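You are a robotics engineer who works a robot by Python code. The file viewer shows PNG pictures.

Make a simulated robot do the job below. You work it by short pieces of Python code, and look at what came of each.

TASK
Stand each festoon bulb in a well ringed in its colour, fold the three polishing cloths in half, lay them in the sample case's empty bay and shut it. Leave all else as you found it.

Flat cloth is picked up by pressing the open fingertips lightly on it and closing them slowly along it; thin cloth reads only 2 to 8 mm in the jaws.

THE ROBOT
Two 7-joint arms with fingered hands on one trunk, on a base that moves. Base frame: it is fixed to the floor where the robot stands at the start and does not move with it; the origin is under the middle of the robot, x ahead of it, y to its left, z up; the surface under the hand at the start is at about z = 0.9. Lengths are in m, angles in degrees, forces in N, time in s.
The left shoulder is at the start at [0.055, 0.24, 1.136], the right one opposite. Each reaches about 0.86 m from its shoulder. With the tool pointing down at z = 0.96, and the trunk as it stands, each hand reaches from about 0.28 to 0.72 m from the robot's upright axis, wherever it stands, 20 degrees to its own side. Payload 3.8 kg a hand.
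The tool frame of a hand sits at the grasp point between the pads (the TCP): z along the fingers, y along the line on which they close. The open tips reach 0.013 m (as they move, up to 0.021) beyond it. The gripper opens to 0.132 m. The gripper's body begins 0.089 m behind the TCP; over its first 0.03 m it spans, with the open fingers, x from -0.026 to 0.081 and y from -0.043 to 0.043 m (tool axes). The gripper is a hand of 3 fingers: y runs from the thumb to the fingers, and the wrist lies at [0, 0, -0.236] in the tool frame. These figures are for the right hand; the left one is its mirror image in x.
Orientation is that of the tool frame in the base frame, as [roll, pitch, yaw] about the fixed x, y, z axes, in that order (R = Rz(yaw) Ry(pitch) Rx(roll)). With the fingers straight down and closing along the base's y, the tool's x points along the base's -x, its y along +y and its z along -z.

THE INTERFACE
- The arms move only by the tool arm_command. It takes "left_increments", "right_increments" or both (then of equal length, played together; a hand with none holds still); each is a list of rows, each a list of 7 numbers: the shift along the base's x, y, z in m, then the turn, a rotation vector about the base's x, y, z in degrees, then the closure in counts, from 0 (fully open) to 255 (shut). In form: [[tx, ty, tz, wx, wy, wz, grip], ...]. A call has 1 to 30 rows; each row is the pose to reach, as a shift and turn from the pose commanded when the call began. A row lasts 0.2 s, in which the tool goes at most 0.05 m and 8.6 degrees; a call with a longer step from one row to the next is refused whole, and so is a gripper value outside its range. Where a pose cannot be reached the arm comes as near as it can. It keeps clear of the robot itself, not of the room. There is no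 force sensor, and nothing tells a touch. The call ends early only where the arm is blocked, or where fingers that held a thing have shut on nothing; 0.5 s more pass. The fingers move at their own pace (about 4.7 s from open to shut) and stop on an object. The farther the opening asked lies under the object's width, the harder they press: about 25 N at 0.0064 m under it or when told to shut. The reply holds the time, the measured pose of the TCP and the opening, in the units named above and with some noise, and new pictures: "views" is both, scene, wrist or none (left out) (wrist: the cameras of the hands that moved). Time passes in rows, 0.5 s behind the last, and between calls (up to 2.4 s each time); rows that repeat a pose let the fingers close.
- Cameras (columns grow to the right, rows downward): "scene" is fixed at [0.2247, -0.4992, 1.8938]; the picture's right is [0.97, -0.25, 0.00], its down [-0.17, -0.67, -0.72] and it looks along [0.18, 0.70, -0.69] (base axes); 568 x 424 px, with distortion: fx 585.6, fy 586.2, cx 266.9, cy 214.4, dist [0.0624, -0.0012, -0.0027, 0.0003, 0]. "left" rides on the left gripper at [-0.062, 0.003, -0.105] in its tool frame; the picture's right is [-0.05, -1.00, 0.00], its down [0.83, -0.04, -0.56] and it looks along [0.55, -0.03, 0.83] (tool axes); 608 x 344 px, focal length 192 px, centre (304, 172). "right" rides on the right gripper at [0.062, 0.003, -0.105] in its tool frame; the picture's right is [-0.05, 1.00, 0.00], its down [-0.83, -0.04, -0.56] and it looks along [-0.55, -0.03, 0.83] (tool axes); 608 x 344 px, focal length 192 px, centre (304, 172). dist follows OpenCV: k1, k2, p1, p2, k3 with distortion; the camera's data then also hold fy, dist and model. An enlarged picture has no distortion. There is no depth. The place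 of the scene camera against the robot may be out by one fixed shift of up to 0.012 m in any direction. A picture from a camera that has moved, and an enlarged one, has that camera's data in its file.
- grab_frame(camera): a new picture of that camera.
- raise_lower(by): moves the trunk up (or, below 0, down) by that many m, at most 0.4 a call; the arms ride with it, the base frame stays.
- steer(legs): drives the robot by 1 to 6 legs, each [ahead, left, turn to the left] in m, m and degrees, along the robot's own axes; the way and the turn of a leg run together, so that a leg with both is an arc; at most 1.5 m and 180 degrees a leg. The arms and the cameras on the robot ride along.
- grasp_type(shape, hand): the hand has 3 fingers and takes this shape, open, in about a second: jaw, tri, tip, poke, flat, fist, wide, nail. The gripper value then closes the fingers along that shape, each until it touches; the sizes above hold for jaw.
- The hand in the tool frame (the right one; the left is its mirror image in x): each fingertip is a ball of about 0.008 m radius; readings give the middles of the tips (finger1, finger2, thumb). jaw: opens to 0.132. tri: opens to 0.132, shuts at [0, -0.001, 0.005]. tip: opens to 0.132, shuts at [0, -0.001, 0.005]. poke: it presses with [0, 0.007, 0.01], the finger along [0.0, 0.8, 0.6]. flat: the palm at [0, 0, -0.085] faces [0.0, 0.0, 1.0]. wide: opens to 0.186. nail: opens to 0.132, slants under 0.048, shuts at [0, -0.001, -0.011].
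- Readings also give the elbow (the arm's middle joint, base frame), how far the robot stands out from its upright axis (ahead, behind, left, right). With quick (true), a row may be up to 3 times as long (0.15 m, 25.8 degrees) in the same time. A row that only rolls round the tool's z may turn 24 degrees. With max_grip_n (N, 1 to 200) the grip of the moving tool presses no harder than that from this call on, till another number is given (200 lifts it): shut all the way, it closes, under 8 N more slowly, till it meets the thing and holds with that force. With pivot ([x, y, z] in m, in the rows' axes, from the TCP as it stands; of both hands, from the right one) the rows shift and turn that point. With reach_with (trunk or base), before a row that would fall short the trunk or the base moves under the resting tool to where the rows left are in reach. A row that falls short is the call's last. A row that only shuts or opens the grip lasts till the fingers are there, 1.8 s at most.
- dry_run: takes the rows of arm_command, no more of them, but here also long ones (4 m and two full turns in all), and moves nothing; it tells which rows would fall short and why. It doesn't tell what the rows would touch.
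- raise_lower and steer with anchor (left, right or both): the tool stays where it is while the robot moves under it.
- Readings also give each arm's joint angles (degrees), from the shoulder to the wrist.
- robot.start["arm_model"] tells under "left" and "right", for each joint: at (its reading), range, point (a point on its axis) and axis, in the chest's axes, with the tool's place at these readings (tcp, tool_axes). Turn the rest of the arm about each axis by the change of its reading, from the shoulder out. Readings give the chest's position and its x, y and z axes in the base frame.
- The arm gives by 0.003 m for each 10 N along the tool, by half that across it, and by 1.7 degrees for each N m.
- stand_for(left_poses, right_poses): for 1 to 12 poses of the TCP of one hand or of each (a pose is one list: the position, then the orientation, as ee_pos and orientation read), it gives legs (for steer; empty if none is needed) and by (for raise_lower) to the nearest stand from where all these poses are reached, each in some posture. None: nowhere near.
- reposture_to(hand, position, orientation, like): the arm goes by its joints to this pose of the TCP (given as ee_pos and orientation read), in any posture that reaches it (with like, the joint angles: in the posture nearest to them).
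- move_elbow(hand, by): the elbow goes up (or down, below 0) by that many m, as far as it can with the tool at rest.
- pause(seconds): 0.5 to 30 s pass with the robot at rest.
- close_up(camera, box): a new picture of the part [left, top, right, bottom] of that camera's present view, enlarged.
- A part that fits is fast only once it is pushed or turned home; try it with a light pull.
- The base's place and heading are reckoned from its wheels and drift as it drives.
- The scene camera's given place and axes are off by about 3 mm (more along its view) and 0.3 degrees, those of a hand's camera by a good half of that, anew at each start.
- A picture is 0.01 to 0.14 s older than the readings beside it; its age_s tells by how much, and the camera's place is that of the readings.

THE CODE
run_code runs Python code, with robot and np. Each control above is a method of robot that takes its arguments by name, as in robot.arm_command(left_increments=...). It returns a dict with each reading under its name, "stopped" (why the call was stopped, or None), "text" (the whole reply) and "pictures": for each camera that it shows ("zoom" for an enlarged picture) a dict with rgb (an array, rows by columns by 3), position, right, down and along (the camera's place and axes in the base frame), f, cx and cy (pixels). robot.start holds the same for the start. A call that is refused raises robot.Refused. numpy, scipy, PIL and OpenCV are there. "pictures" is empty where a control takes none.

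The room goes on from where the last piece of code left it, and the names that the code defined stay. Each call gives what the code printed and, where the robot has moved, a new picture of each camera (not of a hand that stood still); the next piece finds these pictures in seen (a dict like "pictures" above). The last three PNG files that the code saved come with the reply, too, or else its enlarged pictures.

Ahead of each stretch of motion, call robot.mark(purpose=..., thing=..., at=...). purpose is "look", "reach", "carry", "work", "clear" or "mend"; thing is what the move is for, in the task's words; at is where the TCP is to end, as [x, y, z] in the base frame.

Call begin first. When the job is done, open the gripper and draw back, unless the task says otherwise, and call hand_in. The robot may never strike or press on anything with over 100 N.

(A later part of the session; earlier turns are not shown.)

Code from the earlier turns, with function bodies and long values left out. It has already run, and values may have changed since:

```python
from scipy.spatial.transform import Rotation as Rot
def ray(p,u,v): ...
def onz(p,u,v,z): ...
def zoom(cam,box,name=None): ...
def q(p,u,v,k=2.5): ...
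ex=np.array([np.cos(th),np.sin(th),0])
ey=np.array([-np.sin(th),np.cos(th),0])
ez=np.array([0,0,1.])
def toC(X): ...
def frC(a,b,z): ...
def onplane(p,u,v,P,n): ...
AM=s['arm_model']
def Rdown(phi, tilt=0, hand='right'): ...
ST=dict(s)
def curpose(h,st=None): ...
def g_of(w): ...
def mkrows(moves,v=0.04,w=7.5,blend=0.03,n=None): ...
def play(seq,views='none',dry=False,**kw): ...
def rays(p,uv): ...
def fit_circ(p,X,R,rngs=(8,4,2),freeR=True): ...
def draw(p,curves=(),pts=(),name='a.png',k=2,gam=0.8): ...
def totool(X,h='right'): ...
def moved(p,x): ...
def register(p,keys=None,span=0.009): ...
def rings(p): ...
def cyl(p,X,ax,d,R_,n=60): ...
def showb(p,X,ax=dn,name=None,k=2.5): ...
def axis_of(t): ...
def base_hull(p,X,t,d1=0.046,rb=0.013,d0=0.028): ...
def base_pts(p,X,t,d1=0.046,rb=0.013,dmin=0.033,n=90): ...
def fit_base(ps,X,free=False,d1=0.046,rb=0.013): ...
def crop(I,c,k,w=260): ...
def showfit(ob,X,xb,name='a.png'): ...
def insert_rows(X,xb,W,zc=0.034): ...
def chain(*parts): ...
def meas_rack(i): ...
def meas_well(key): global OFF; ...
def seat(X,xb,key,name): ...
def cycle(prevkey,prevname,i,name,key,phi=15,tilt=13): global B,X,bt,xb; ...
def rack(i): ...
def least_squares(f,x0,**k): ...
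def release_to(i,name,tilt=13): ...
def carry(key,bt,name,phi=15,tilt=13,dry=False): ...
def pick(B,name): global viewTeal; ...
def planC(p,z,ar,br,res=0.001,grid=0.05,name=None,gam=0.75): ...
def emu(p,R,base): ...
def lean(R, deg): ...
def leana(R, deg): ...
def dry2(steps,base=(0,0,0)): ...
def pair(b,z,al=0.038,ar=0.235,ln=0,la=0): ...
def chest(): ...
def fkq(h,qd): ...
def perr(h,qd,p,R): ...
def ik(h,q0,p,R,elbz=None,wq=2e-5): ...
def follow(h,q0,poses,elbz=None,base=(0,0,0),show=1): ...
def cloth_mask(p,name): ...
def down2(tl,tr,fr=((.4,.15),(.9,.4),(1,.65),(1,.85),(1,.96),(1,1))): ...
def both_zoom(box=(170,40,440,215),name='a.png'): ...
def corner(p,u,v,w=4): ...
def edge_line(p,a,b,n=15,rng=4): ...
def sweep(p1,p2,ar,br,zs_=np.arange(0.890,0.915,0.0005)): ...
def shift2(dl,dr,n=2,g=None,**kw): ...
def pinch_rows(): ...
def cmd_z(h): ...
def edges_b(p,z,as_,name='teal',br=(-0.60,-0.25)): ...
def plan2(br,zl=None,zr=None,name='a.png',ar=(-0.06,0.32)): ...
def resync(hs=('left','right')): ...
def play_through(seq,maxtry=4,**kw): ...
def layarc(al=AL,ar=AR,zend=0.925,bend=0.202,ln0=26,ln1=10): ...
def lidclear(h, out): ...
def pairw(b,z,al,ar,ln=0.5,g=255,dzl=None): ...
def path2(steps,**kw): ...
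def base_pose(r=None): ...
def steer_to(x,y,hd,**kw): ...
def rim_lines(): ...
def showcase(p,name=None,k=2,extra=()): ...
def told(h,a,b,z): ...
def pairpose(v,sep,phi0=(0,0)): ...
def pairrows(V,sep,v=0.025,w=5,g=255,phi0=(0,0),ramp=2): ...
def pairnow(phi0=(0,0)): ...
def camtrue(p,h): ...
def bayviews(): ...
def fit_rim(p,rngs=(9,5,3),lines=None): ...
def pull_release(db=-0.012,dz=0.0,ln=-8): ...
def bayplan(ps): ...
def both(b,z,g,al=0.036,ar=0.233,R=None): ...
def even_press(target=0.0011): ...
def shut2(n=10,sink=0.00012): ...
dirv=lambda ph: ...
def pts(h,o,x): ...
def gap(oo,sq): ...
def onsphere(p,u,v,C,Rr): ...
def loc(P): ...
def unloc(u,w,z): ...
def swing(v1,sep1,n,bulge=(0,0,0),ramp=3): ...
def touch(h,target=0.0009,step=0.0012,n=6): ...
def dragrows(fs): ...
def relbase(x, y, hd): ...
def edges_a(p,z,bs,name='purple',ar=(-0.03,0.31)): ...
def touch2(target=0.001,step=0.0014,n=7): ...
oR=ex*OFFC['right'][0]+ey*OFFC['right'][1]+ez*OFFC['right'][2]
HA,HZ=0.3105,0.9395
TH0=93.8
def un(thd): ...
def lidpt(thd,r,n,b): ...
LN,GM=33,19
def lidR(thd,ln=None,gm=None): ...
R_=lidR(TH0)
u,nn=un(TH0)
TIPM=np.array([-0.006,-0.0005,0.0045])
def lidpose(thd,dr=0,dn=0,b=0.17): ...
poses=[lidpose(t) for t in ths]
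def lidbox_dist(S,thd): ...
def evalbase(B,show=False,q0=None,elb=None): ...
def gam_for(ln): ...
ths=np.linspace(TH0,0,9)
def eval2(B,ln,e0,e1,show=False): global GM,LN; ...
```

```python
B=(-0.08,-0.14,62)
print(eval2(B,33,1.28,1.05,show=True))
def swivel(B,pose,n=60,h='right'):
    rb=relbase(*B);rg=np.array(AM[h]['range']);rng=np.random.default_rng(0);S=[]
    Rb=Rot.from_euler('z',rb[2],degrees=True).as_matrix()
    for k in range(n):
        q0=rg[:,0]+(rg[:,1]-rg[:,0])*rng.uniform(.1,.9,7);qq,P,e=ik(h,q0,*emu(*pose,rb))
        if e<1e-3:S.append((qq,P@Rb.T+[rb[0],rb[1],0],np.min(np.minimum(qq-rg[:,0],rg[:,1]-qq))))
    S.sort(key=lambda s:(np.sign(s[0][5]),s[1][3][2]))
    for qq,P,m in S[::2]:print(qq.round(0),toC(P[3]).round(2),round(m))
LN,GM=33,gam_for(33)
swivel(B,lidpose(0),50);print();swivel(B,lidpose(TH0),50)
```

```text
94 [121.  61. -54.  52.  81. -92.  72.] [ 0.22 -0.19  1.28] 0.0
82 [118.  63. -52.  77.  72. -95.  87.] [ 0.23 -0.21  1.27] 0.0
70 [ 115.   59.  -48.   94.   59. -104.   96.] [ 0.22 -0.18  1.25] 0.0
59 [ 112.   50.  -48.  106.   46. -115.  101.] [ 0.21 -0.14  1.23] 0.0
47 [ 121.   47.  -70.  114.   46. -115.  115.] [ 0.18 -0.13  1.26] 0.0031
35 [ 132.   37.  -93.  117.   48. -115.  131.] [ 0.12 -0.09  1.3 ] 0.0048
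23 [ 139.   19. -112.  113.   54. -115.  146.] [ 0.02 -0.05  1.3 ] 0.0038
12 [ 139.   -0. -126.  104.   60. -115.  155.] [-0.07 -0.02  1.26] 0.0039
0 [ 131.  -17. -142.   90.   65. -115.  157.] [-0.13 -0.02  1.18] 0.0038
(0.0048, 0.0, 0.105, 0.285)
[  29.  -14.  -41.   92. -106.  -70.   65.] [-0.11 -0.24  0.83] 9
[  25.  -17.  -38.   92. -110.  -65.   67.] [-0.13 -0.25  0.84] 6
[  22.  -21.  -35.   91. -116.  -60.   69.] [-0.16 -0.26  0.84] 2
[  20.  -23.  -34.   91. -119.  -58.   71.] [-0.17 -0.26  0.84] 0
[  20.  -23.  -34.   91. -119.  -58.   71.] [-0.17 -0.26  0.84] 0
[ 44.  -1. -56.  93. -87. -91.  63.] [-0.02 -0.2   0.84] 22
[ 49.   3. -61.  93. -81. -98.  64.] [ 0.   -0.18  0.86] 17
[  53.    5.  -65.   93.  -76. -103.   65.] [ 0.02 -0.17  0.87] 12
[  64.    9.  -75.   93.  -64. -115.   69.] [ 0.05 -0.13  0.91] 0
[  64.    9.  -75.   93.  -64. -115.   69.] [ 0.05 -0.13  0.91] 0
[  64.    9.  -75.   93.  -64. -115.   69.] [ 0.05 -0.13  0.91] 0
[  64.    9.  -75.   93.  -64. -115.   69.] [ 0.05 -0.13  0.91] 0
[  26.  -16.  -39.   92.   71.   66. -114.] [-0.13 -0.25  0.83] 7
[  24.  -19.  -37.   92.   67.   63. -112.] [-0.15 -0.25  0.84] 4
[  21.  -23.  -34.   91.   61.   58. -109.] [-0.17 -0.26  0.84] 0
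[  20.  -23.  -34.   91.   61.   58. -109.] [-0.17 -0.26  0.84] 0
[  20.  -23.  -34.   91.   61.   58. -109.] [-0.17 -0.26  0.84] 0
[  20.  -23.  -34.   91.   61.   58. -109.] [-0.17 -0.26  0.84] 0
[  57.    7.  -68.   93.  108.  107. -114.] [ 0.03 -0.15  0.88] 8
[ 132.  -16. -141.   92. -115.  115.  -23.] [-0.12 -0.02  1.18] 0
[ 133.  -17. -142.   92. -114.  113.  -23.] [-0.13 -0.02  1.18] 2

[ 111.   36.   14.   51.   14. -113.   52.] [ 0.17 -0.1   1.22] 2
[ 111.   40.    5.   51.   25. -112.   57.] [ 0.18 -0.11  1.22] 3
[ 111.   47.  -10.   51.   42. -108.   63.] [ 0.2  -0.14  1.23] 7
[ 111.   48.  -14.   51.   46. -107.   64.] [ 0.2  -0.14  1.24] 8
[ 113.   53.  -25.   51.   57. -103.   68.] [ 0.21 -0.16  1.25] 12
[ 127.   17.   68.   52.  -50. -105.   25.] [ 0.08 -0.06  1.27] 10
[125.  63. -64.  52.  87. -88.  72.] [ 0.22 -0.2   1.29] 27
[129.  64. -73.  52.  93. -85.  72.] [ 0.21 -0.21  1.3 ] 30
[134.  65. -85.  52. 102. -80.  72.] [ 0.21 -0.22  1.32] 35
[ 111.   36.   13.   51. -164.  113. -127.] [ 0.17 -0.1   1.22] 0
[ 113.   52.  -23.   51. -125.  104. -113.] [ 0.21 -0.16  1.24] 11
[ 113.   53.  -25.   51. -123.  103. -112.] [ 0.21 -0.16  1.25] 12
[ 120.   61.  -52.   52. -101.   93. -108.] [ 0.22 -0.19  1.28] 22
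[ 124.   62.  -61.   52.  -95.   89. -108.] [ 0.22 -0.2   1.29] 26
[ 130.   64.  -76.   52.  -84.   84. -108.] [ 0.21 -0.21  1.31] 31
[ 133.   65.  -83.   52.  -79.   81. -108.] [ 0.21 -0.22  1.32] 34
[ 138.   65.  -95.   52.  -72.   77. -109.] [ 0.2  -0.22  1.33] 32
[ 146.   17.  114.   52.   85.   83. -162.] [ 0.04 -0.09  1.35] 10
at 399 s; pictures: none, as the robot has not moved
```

```python
def pitchR(p,L):
    # tool pitched p from straight down toward +a, thumb on the robot's side, wrist leaning L toward -b
    return lidR(90-p,L,0)
def thumb_tip(w): return np.array([0,-(w/2+0.0092),0.004])
def cagepose(thd,p,w,L,r=0.303,n=-0.008,b=0.174):
    R=pitchR(p,L);return lidpt(thd,r,n,b)-R@thumb_tip(w)-oR,R
def lidco(X,thd): u,nn=un(thd);D=X-frC(HA,0,HZ);return np.array([D@u,D@nn,D@ey])
def fingers(pose,w,thd): return [lidco(pose[0]+oR+pose[1]@np.array([x,w/2+0.008,0.005]),thd).round(4) for x in(-0.012,0.012)]
Lx=25
for gm in(22,26,30):
    print(gm,fingers(cagepose(TH0,gm+90-TH0,0.036,Lx,n=-0.013),0.036,TH0))
def cagepath(L,gm=26,pend=55):
    out=[]
    for t,w in((93.8,.036),(85,.036),(75,.036),(64,.036),(58,.09),(48,.09),(36,.09),(24,.09),(12,.09),(3,.09)):
        p=min(gm+90-t,58) if t>=58 else 58+(pend-58)*(58-t)/55
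        out.append((t,cagepose(t,p,w,L)))
    return out
def eval3(B,path,show=False,q0=(135,60,-90,60,100,-70,80.)):
    rb=relbase(*B);out=follow('right',q0,[x for t,x in path],base=rb,show=0);rg=np.array(AM['right']['range']);cl=bd=9
    for (qq,P,e),(t,x) in zip(out,path):
        S=np.r_[P[1]+(P[3]-P[1])*np.linspace(0,1,10)[:,None],P[3]+(P[5]-P[3])*np.linspace(0,1,10)[:,None]]
        cl=min(cl,lidbox_dist(S,t));bd=min(bd,np.linalg.norm(S[9:,:2]-np.array(B[:2]),axis=1).min())
        if show:print(round(t),qq.round(0),toC(P[3]).round(2),toC(P[5]).round(2),round(e,4))
    return round(float(max(o_[2] for o_ in out)),4),round(float(min(np.min(np.minimum(o_[0]-rg[:,0],rg[:,1]-o_[0])) for o_ in out)),1),round(float(cl),3),round(float(bd),3)
for L in(15,30):
  for B in[(-0.05,-0.06,37.5),(-0.06,-0.1,45),(-0.06,-0.14,45),(-0.06,-0.14,55),(-0.1,-0.1,50),(-0.03,-0.14,50)]:
    print(L,B,eval3(B,cagepath(L)),eval3(B,cagepath(L,pend=45)))
```

```text
22 [array([0.3174, 0.0386, 0.1635]), array([0.3268, 0.0348, 0.1853])]
26 [array([0.3209, 0.0374, 0.1635]), array([0.3301, 0.033 , 0.1853])]
30 [array([0.3244, 0.0361, 0.1635]), array([0.3332, 0.031 , 0.1853])]
15 (-0.05, -0.06, 37.5) (0.0055, 9.1, 0.193, 0.263) (0.0055, 9.1, 0.188, 0.276)
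15 (-0.06, -0.1, 45) (0.0099, 9.0, 0.191, 0.299) (0.0099, 9.0, 0.188, 0.31)
15 (-0.06, -0.14, 45) (0.0295, 8.9, 0.191, 0.304) (0.0295, 8.9, 0.187, 0.316)
15 (-0.06, -0.14, 55) (0.0058, 9.1, 0.188, 0.334) (0.0058, 9.1, 0.186, 0.345)
15 (-0.1, -0.1, 50) (0.0103, 9.0, 0.191, 0.329) (0.0103, 9.0, 0.188, 0.34)
15 (-0.03, -0.14, 50) (0.0096, 9.0, 0.189, 0.305) (0.0096, 9.0, 0.186, 0.316)
30 (-0.05, -0.06, 37.5) (0.0, 13.3, 0.17, 0.247) (0.0, 14.6, 0.164, 0.26)
30 (-0.06, -0.1, 45) (0.0, 15.9, 0.169, 0.285) (0.0, 16.8, 0.164, 0.298)
30 (-0.06, -0.14, 45) (0.0001, 18.8, 0.169, 0.306) (0.0001, 18.9, 0.164, 0.317)
30 (-0.06, -0.14, 55) (0.0, 16.7, 0.167, 0.322) (0.0, 17.0, 0.164, 0.334)
30 (-0.1, -0.1, 50) (0.0, 17.2, 0.167, 0.306) (0.0, 18.5, 0.163, 0.323)
30 (-0.03, -0.14, 50) (0.0, 17.1, 0.168, 0.3) (0.0, 17.1, 0.164, 0.31)
at 399 s; pictures: none, as the robot has not moved
```

```python
B2=(-0.06,-0.10,45);Lx=30
print(eval3(B2,cagepath(30,gm=27,pend=50),show=True))
for gm in(25,27,29):print(gm,fingers(cagepose(TH0,gm+90-TH0,0.036,Lx,n=-0.013),0.036,TH0))
print(robot.start['left_ee_pos'],robot.start['left_orientation'],robot.start['left_joint angles'],robot.start['right_ee_pos'],robot.start['right_orientation'])
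rb=relbase(*B2)
def fromemu(p,R,base): Rz=Rot.from_euler('z',base[2],degrees=True).as_matrix();return Rz@np.asarray(p)+[base[0],base[1],0],Rz@R
g45=g_of(0.045)
Rh=pitchR(23,30)
wr=[(told('right',0.225,0.22,1.09),lean(Rdown(-20,0,'right'),8),g45),(told('right',0.17,0.215,1.21),lean(leana(Rdown(-60,0,'right'),12),20),g45),(told('right',0.17,0.215,1.29),emu(np.zeros(3),Rh,rb)[1],g45)]
wl=[(told('left',0.04,0.25,1.08),Rdown(150,0,'left'),g45),(told('left',-0.06,0.38,1.12),Rdown(95,0,'left'),g45),(told('left',-0.13,0.48,1.13),Rdown(60,-25,'left'),g45)]
sq=mkrows({'left':wl,'right':wr},v=0.035,w=8);print(len(sq['left']))
oo={h:follow(h,ST[h+'_joint angles'],sq[h],show=4) for h in sq};print(lidclear('right',oo['right']),min(gap(oo,sq)))
print('after',toC(fromemu(*wr[-1][:2],rb)[0]),toC(fromemu(*wl[-1][:2],rb)[0]))
play(sq,dry=True);
```

```text
94 [138.  45. -88.  49. 103. -76.  70.] [ 0.18 -0.22  1.33] [0.26 0.04 1.45] 0.0
85 [142.  49. -91.  69.  94. -73.  85.] [ 0.18 -0.24  1.35] [0.19 0.04 1.44] 0.0
75 [146.  48. -94.  85.  84. -74. 100.] [ 0.16 -0.25  1.37] [0.1  0.04 1.41] 0.0
64 [150.  44. -97.  98.  74. -79. 114.] [ 0.14 -0.23  1.38] [0.02 0.04 1.36] 0.0
58 [152.  41. -98.  99.  71. -81. 116.] [ 0.12 -0.22  1.39] [-0.01  0.04  1.35] 0.0
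48 [152.  37. -97. 103.  72. -84. 124.] [ 0.11 -0.2   1.39] [-0.05  0.04  1.33] 0.0
36 [150.  32. -97. 107.  71. -86. 133.] [ 0.1  -0.18  1.38] [-0.08  0.04  1.28] 0.0
24 [147.  26. -98. 109.  69. -87. 143.] [ 0.09 -0.15  1.36] [-0.11  0.04  1.23] 0.0
12 [ 143.   20. -100.  110.   65.  -87.  151.] [ 0.08 -0.12  1.33] [-0.12  0.04  1.17] 0.0
3 [ 139.   16. -103.  110.   61.  -86.  156.] [ 0.08 -0.1   1.3 ] [-0.12  0.04  1.13] 0.0
(0.0, 16.2, 0.167, 0.291)
25 [array([0.3193, 0.0381, 0.1641]), array([0.3301, 0.033 , 0.1849])]
27 [array([0.321 , 0.0375, 0.1641]), array([0.3317, 0.0321, 0.1849])]
29 [array([0.3228, 0.0369, 0.1641]), array([0.3333, 0.031 , 0.1849])]
[0.2665, 0.3529, 1.2147] [179.7, -0.3, -179.9] [53.4, 135.7, -1.7, 111.9, -36.7, 105.2, -59.8] [0.4326, 0.0663, 0.9881] [-179.9, -0.1, -179.7]
18
l 0 [0.23 0.36 1.02] [ 139.   54. -100.  118.  -62.   71.  136.] elb [0.01 0.54 1.34] err 0.0
l 4 [0.2  0.39 1.08] [140.  63. -92. 118. -57.  82. 103.] elb [-0.04  0.56  1.34] err 0.0
l 8 [0.14 0.46 1.1 ] [137.  80. -87. 121. -57.  92.  63.] elb [-0.13  0.59  1.32] err 0.0
l 12 [0.08 0.53 1.12] [135.  94. -83. 124. -61. 101.  23.] elb [-0.2   0.6   1.29] err 0.0
l 16 [0.02 0.6  1.13] [136. 112. -81. 134. -77. 100. -12.] elb [-0.29  0.57  1.26] err 0.0
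l 17 [0.02 0.6  1.13] [136. 114. -81. 135. -78.  99. -15.] elb [-0.3   0.57  1.25] err 0.0
r 0 [0.41 0.36 1.02] [124.  46. -89.  83. 111. -85.   7.] elb [0.43 0.06 1.27] err 0.0
r 4 [0.39 0.36 1.09] [130.  51. -87.  88. 115. -84.  25.] elb [0.43 0.03 1.3 ] err 0.0
r 8 [0.37 0.35 1.16] [139.  56. -86.  96. 116. -81.  54.] elb [0.41 0.   1.34] err 0.0
r 12 [0.34 0.35 1.23] [150.  57. -87.  99. 115. -81.  84.] elb [ 0.38 -0.02  1.39] err 0.0
r 16 [0.34 0.35 1.29] [159.  57. -89.  99. 110. -81. 110.] elb [ 0.35 -0.04  1.41] err 0.0
r 17 [0.34 0.35 1.3 ] [160.  57. -89.  99. 110. -81. 112.] elb [ 0.35 -0.04  1.42] err 0.0
0.085 0.127
after [0.0993816  0.06415095 1.296     ] [-0.23639879  0.29328307  1.131     ]
18 rows: every row is in reach
left fingertips at the last pose, as now bent (base frame): [[0.008, 0.622, 1.13], [-0.002, 0.602, 1.121], [0.038, 0.594, 1.127]]
right fingertips at the last pose, as now bent (base frame): [[0.355, 0.361, 1.305], [0.359, 0.34, 1.294], [0.32, 0.353, 1.284]]
at 399 s; pictures: scene
```

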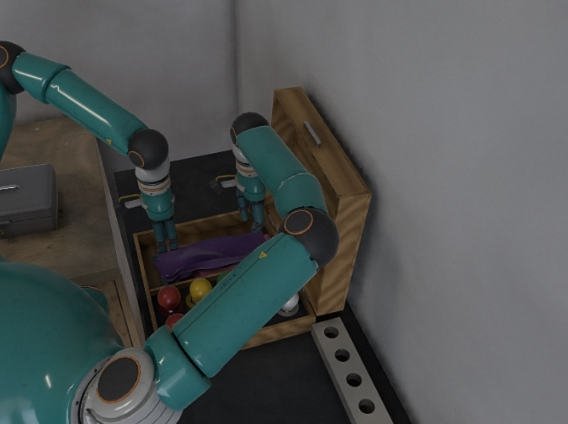

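```python
robot.mark(purpose='reach',thing="sample case's lid",at=cagepose(TH0,21,0.036,30,n=-0.013)[0].tolist())
r=play_through(sq,maxtry=1)
r=steer_to(*B2)
print(base_pose(),toC(curpose('left')[0]),toC(curpose('right')[0]))
fr_=robot.grab_frame(camera='right')['pictures']['right'];draw(fr_,name='b.png',k=2,gam=.6)
zs=zoom('scene',[110,170,350,380]);draw(zs,name='c.png',k=2.5,gam=.6)
```

```text
left t 402.7 [0.0187 0.6018 1.1301] err mm [-0.   1.  -0.9] deg 0.3 w 0.0431 q [131.3, 114.1, -77.2, 134.8, -77.9, 98.8, -15.9] elb [-0.3051, 0.568, 1.2529]
right t 402.7 [0.338  0.3493 1.2957] err mm [ 0.4  0.6 -0.3] deg 0.3 w 0.044 q [153.0, 56.9, -80.5, 99.0, 105.1, -85.9, 113.7] elb [0.368, -0.025, 1.3998]
[-0.1422210375218485, -0.12865394081103368, 7.5] -> [-0.0628, -0.1025, 44.6] [0.5, 0.28, 0.62, 0.4] None
left t 404.3 [-0.0745  0.4107  1.1318] err mm [0. 0. 0.] deg 0.0 w 0.0431 q [131.3, 114.2, -77.1, 135.1, -78.2, 98.8, -15.6] elb [-0.3909, 0.337, 1.2532]
right t 404.3 [0.2747 0.2022 1.2966] err mm [0. 0. 0.] deg 0.0 w 0.044 q [153.0, 56.9, -80.5, 99.1, 105.1, -85.8, 113.7] elb [0.354, -0.1619, 1.3999]
[-0.0628 -0.1025 44.6   ] [-0.24059147  0.29093337  1.1318    ] [0.0953149  0.06163051 1.2966    ]
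at 404 s; pictures: scene, right, left, b.png, c.png
```

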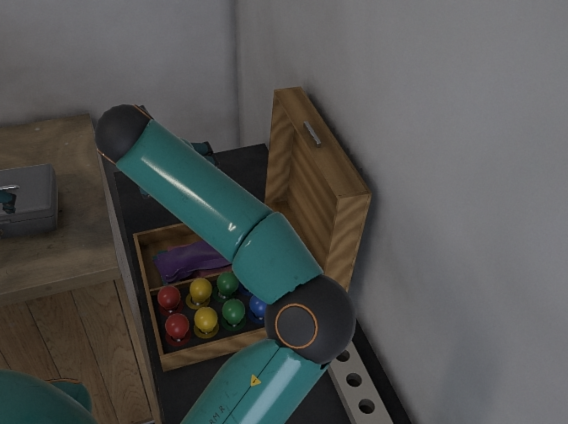

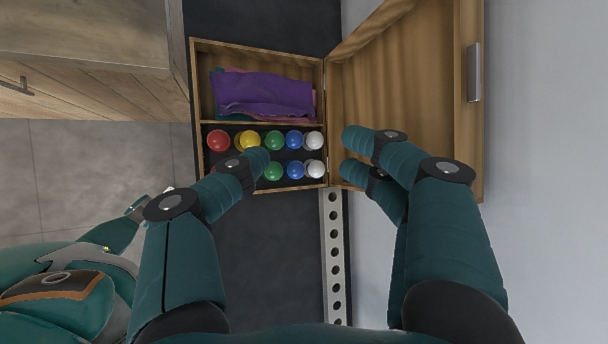

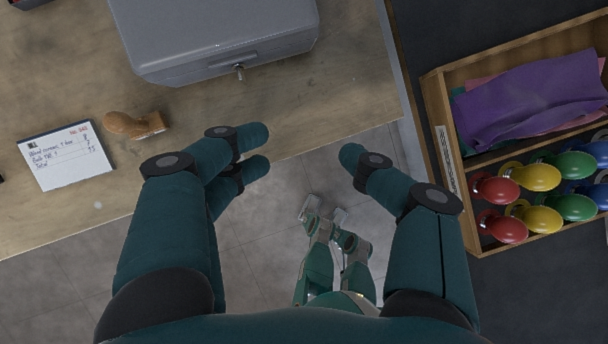

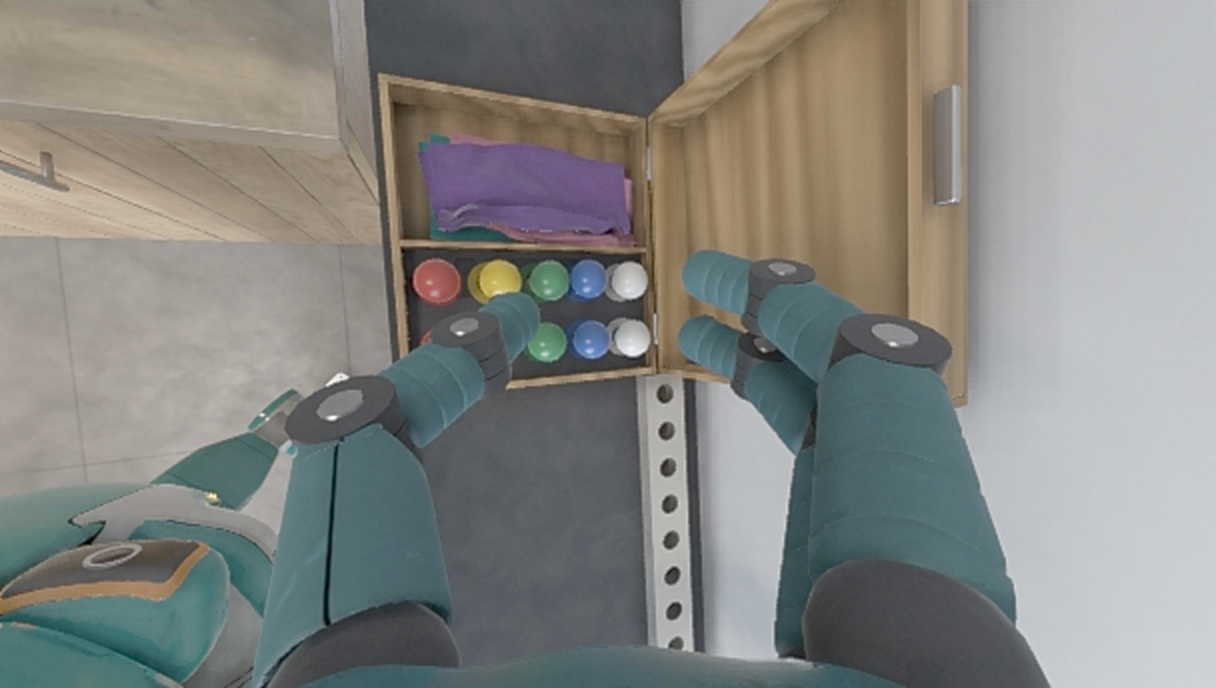

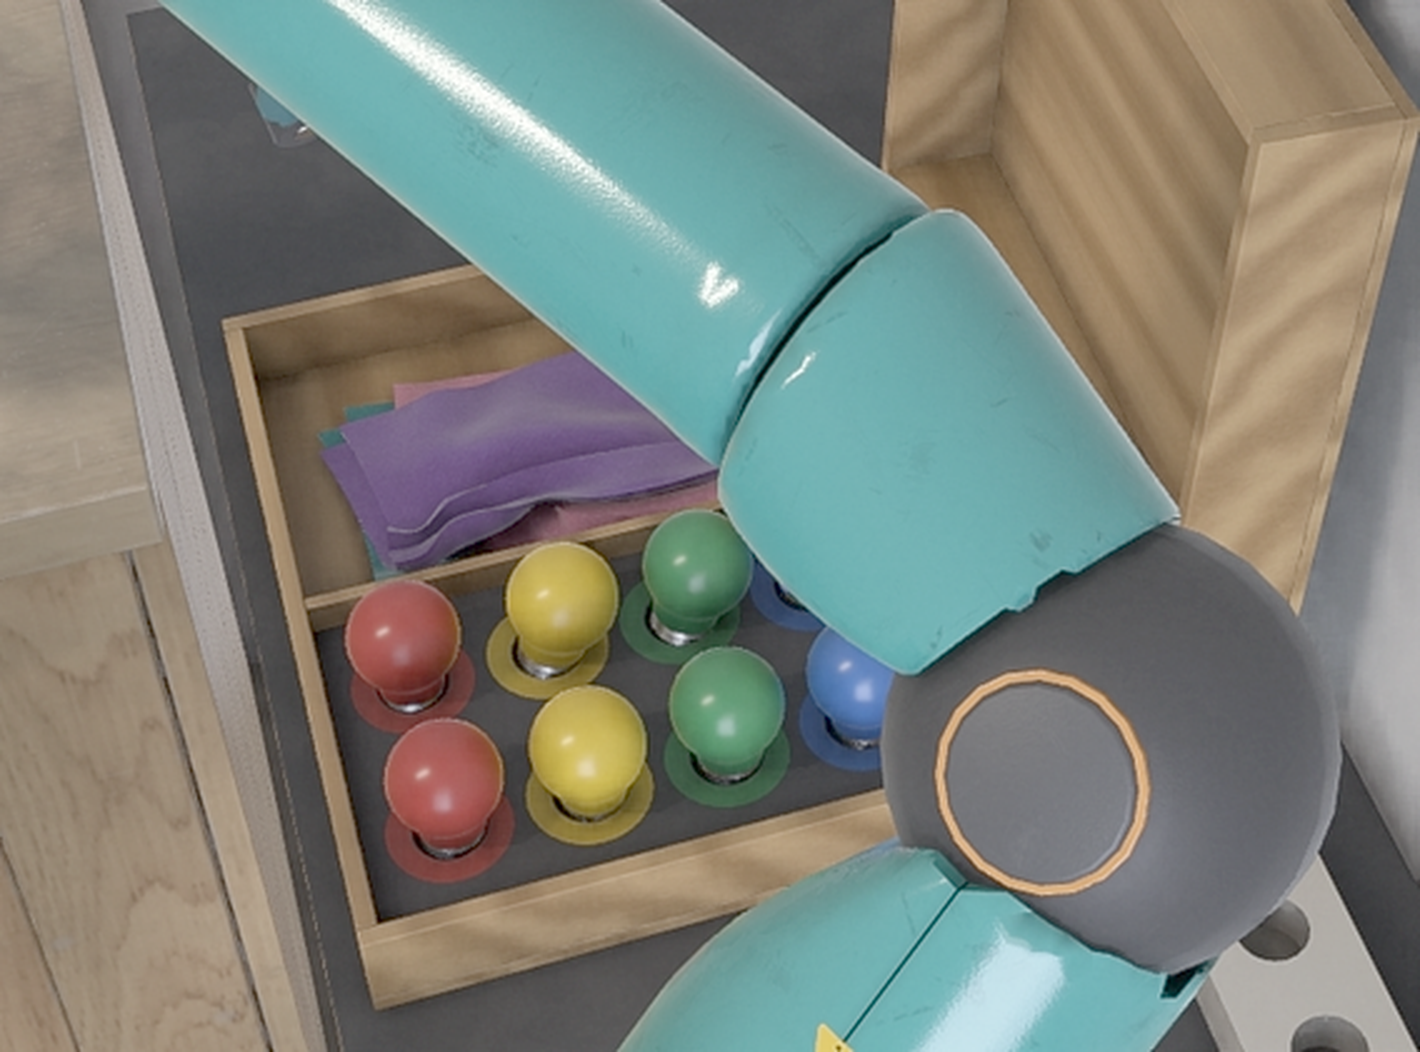

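```python
zo=zoom('right',[180,25,345,200]);draw(zo,name='a.png',k=2.2,gam=.6)
zlab=zoom('left',[410,100,490,220]);I=draw(zlab,name=None,k=2,gam=.6);I.rotate(-75,expand=True).save('c.png')
zt=zoom('right',[430,30,510,215]);draw(zt,name='b.png',k=2.5,gam=.6);print(zo['rgb'].shape,zt['rgb'].shape)
```

```text
(344, 608, 3) (344, 608, 3)
at 404 s; pictures: a.png, c.png, b.png
```

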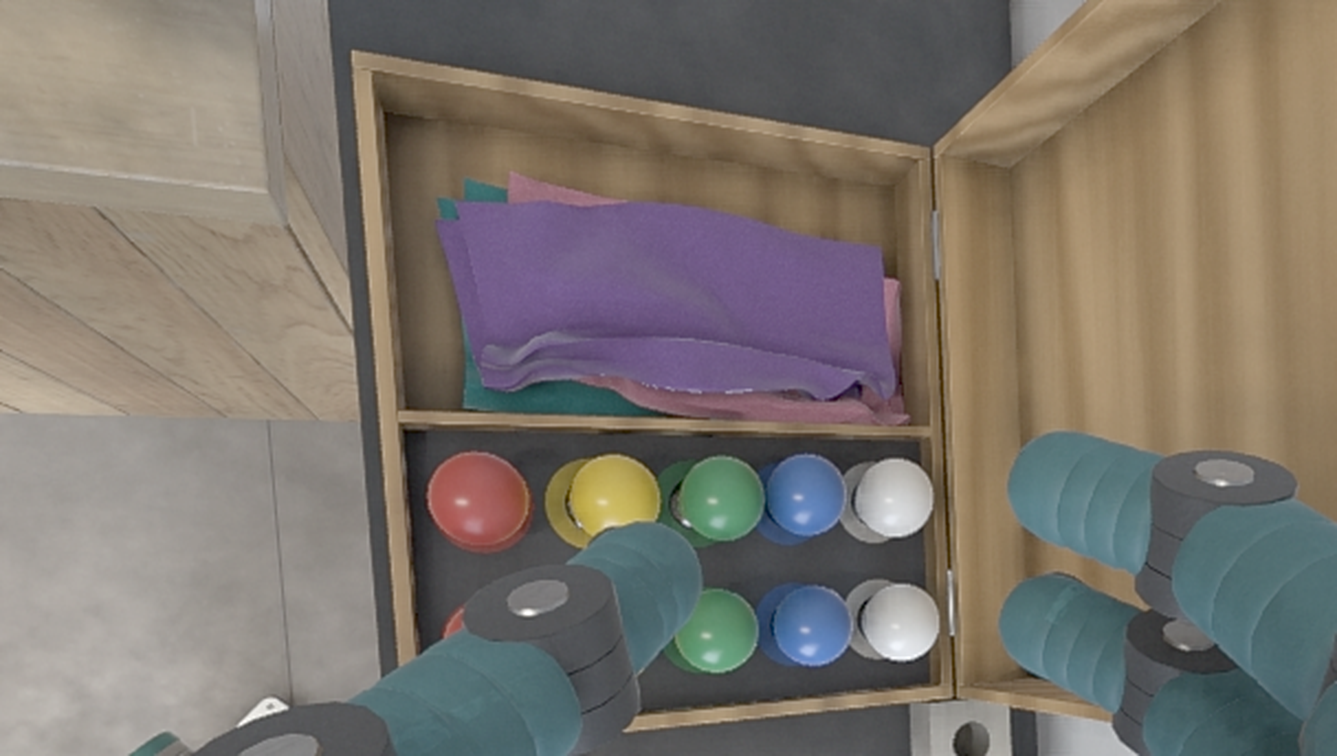

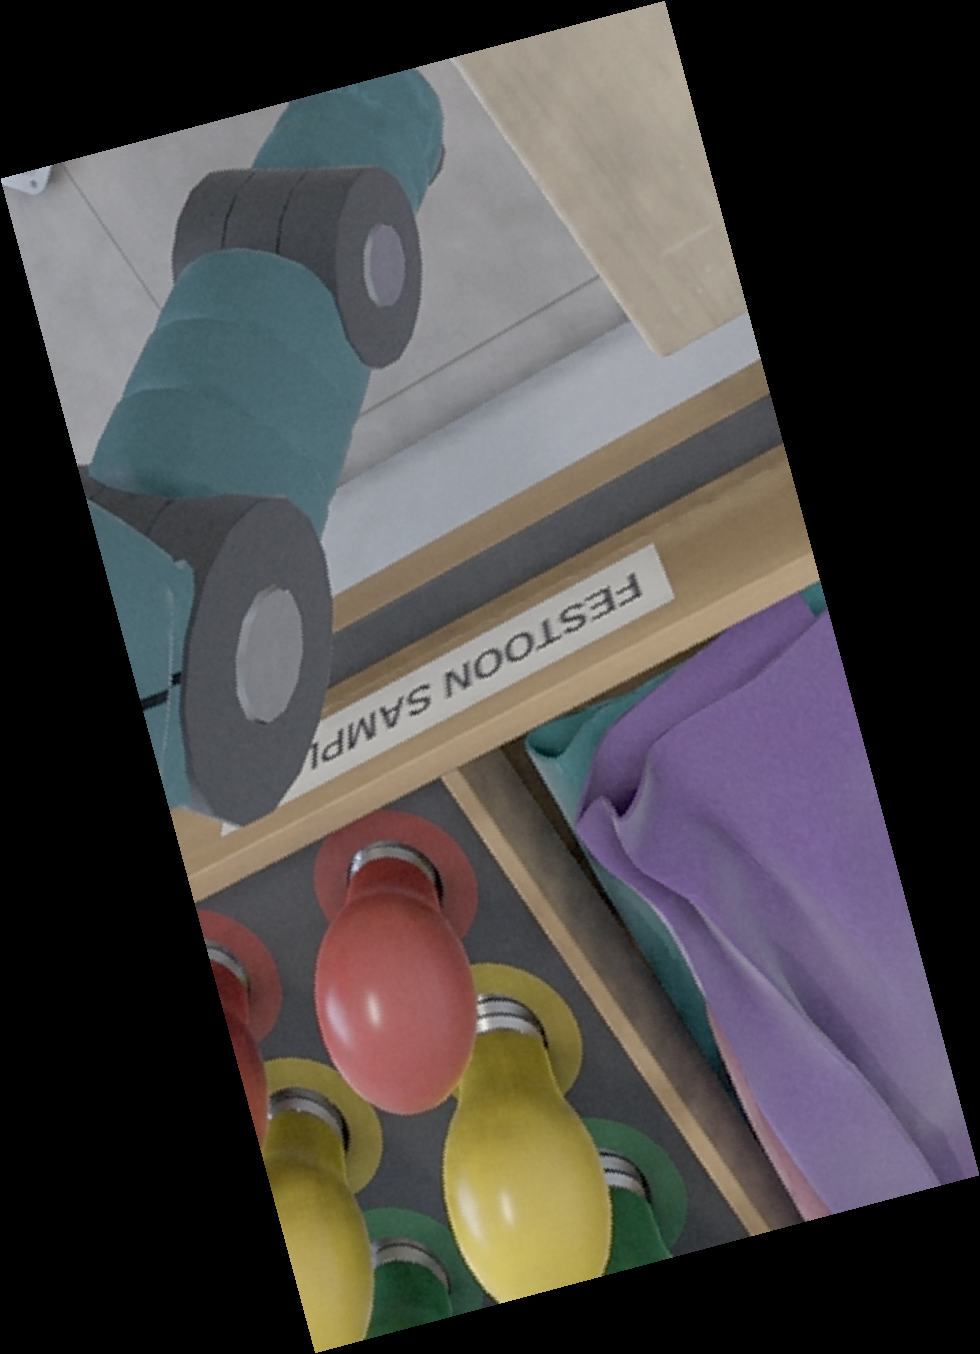

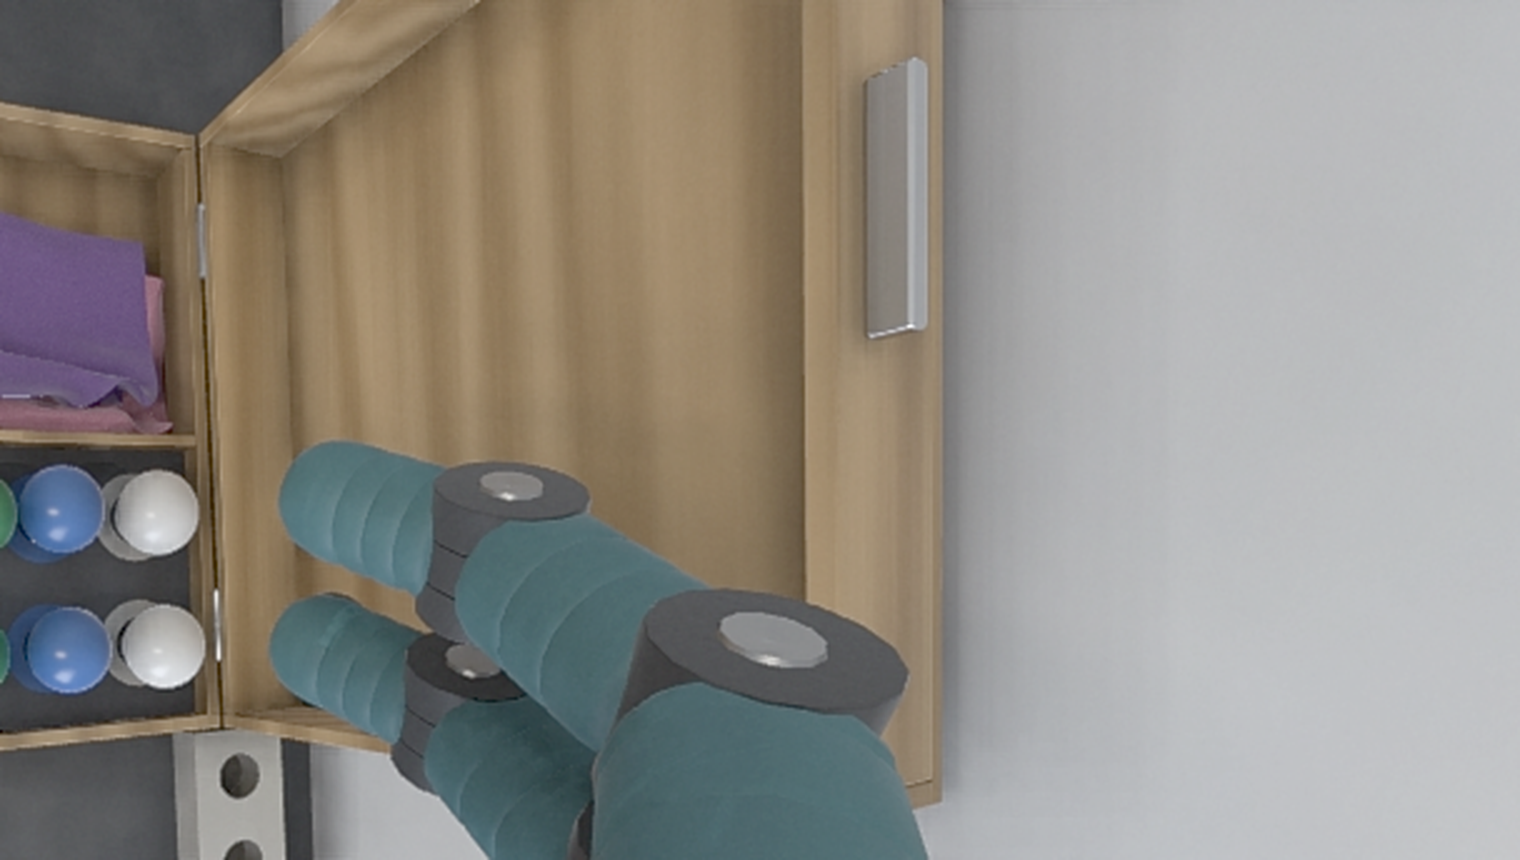

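```python
zs=zoom('scene',[150,262,280,345]);draw(zs,name='c.png',k=2.5,gam=.6)
zl=zoom('left',[462,135,608,255]);draw(zl,name='a.png',k=2.5,gam=.6)
zr=zoom('right',[198,120,335,190]);draw(zr,name='b.png',k=2.5,gam=.6)
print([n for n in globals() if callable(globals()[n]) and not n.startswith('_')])
```

```text
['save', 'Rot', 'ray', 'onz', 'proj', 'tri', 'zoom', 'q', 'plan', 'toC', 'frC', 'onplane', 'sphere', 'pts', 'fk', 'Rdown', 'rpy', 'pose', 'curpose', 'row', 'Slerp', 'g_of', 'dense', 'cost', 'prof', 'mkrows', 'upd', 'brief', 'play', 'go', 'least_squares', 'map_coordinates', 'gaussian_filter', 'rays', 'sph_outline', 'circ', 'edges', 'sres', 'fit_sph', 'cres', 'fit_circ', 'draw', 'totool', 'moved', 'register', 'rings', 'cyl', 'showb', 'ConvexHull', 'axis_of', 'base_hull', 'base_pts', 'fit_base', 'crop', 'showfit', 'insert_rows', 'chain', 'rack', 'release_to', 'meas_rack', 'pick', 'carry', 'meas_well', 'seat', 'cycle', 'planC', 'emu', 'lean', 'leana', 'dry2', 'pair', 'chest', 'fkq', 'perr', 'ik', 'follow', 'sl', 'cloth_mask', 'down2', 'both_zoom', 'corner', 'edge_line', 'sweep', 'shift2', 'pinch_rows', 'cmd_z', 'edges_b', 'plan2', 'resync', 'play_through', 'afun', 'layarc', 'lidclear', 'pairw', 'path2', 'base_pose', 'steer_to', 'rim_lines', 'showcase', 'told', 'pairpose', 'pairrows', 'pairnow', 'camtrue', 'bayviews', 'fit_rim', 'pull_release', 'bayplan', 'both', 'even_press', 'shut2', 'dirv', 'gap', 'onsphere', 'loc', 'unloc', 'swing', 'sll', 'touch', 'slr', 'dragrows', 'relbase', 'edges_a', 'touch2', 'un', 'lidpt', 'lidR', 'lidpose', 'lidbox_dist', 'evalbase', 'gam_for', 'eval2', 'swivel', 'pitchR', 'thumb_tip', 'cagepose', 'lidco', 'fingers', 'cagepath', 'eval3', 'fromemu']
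at 404 s; pictures: c.png, a.png, b.png
```

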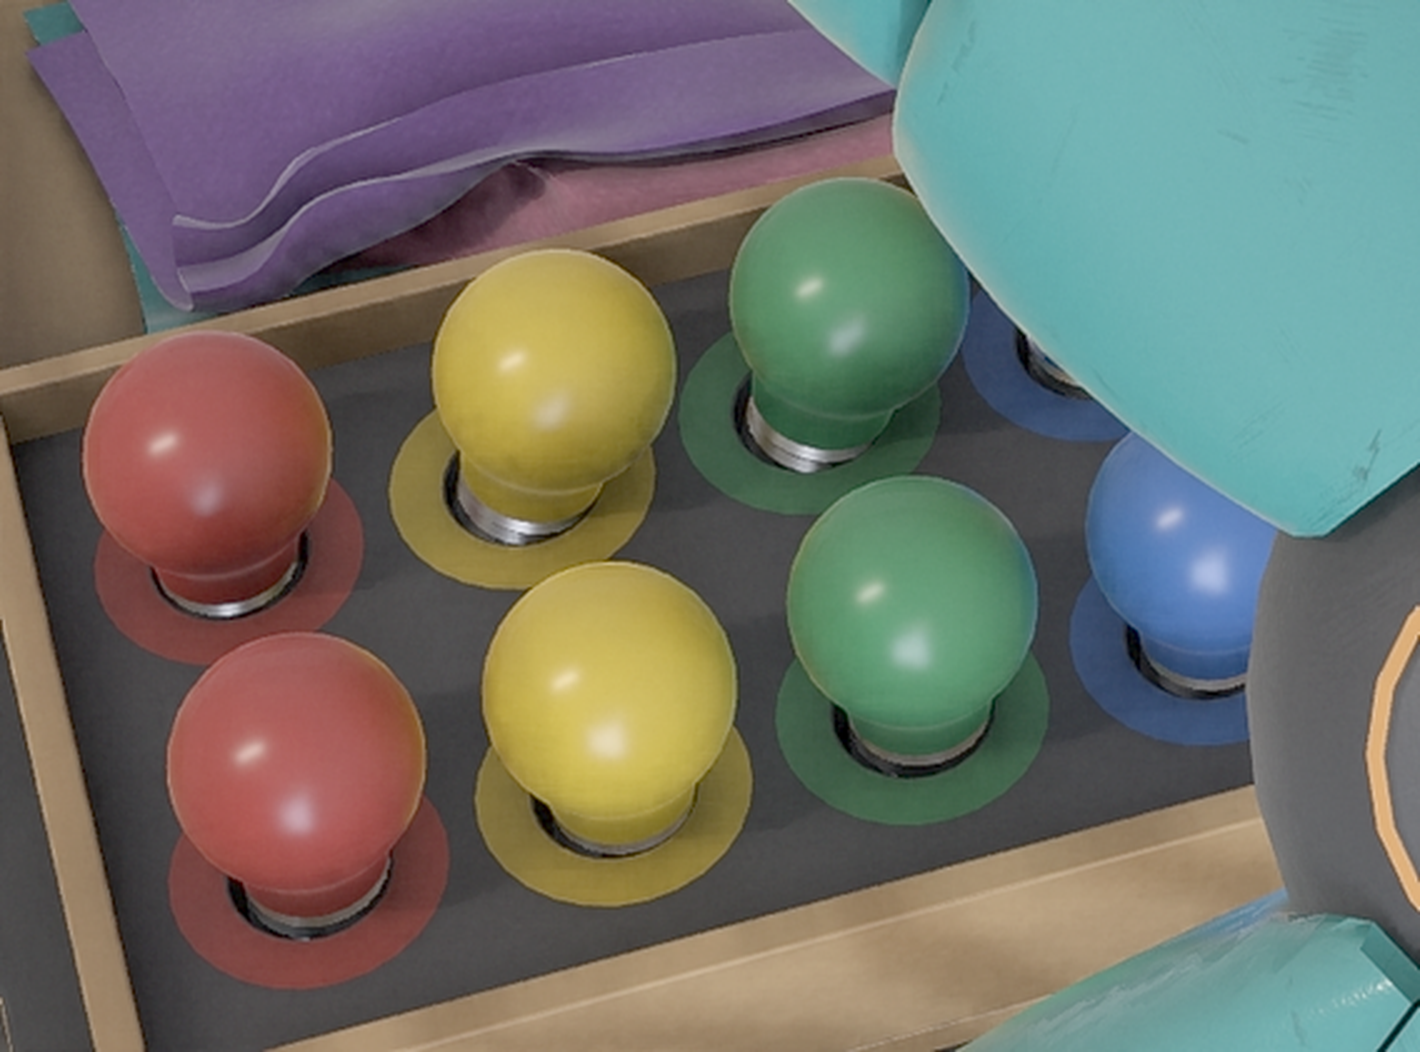

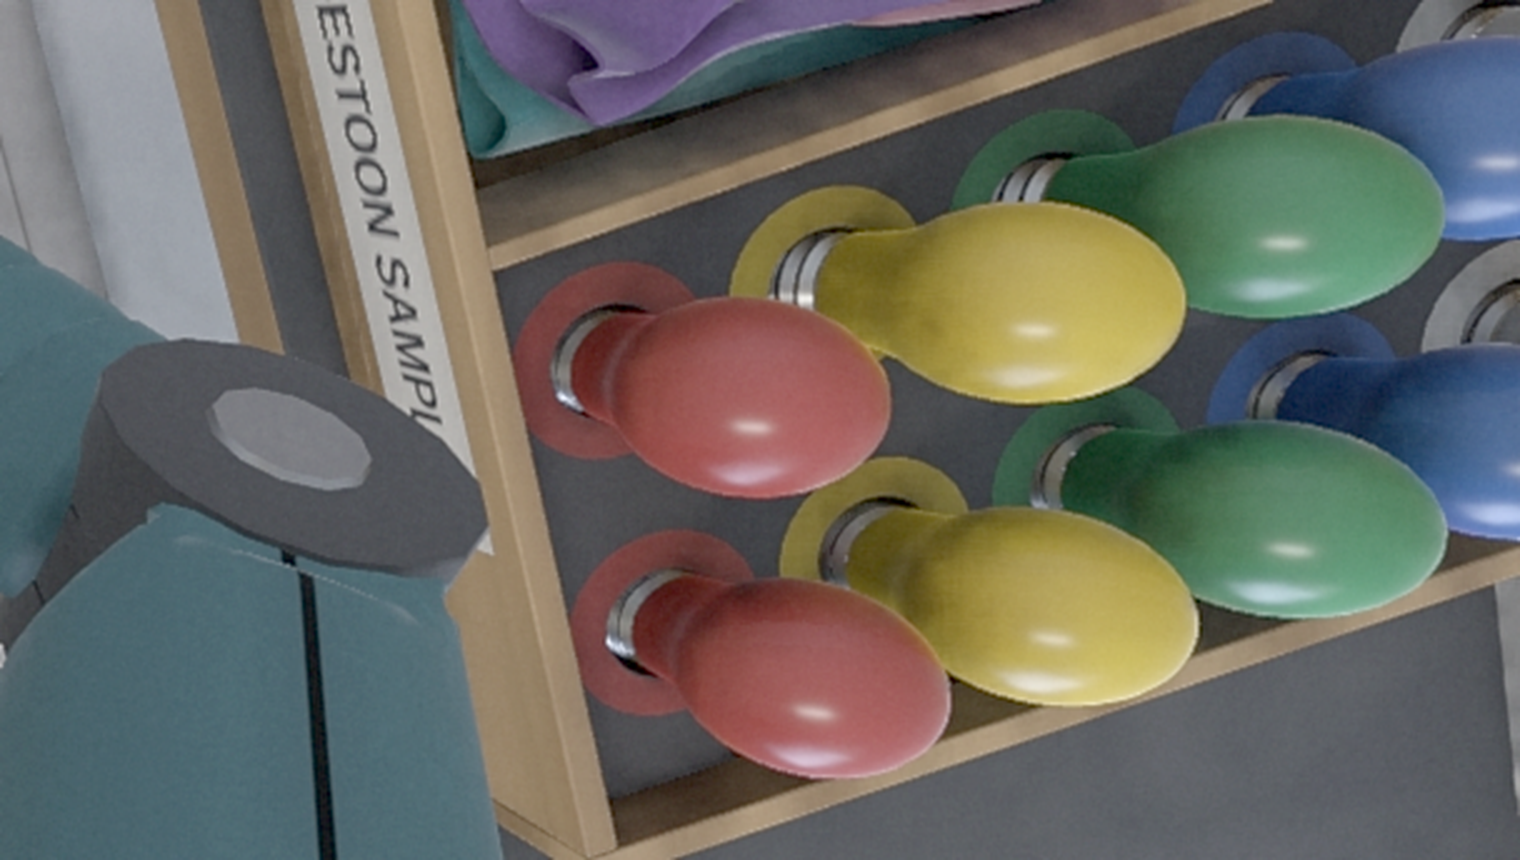

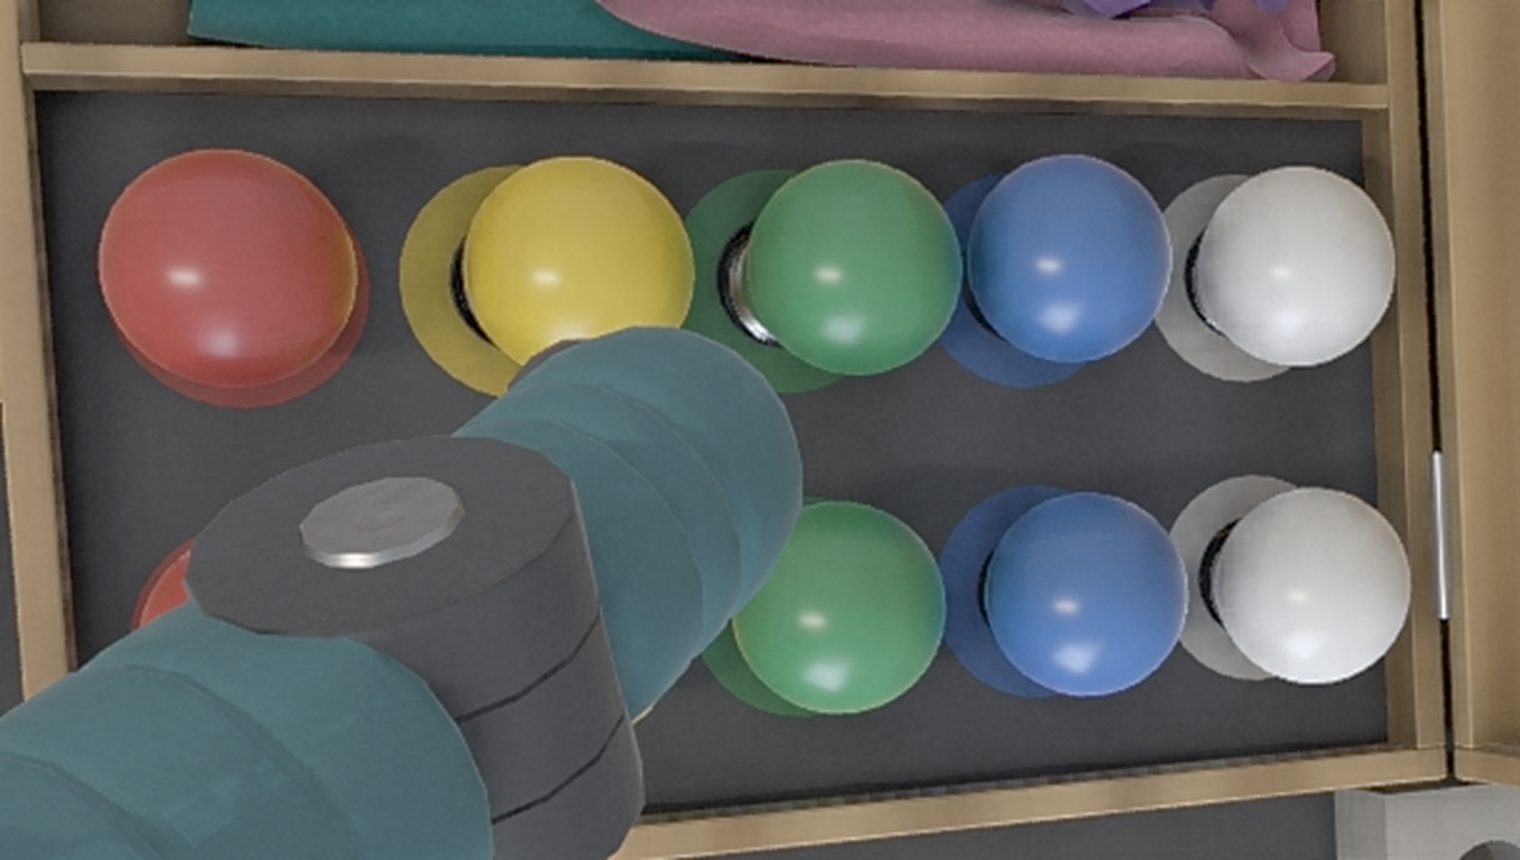

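```python
def cen(p,l,r_,t,b,k=2.5):
    rs=[ray(*q(p,*uv,k=k))[1] for uv in((l,(t+b)/2),(r_,(t+b)/2),((l+r_)/2,t),((l+r_)/2,b))];rs=[x/np.linalg.norm(x) for x in rs]
    d=np.linalg.lstsq(np.array(rs),np.ones(4),rcond=None)[0];return np.array(p['position']),d/np.linalg.norm(d)
# right camera offset from case corners
cs=[((352,51),(0,0.3395)),((930,147),(0.3095,0.3395)),((951,697),(0.3095,0))]
for z in(0.9385,0.9445):print(z,[toC(onz(*q(zo,*uv,k=2.2),z))[:2].round(4) for uv,_ in cs])
print('tab',[toC(onplane(*q(zt,*uv),frC(0.346-0.003,0,0),ex)).round(4) for uv in[(866,82),(868,338),(912,59),(913,327)]])
R_b={'r2':(99,357,150,386),'y2':(466,693,156,382),'g2':(746,962,159,375),'b2':(968,1171,154,362),'w2':(1198,1394,167,366),'g1':(733,945,501,713),'b1':(986,1187,492,695),'w1':(1216,1410,488,683)}
S_b={'r2':(84,332,331,577),'y2':(433,676,249,491),'g2':(730,970,178,417),'g1':(788,1038,475,725)}
for k,v in R_b.items():
    o_,d_=cen(zr,*v);X=o_+d_*(0.961-o_[2])/d_[2];s=''
    if k in S_b:
        o2,d2=cen(zs,*S_b[k]);Y=o2+d2*(0.955-o2[2])/d2[2];s=toC(Y).round(4)
    print(k,toC(X).round(4),s)
```

```text
0.9385 [array([-0.0071,  0.3314]), array([0.3041, 0.3307]), array([ 0.303, -0.011])]
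0.9445 [array([-0.0063,  0.3279]), array([0.3009, 0.3273]), array([ 0.2998, -0.0101])]
tab [array([0.343 , 0.1953, 1.2517]), array([0.343 , 0.1266, 1.2522]), array([0.343 , 0.1954, 1.2621]), array([0.343 , 0.1264, 1.2626])]
r2 [0.0358 0.1137 0.961 ] [0.0415 0.1224 0.955 ]
y2 [0.1007 0.1131 0.961 ] [0.1067 0.122  0.955 ]
g2 [0.1569 0.1131 0.961 ] [0.1635 0.1218 0.955 ]
b2 [0.205  0.1148 0.961 ] 
w2 [0.2595 0.1126 0.961 ] 
g1 [0.1495 0.0416 0.961 ] [0.156  0.0506 0.955 ]
b1 [0.205 0.041 0.961] 
w1 [0.2602 0.0394 0.961 ]
at 404 s; pictures: none, as the robot has not moved
```

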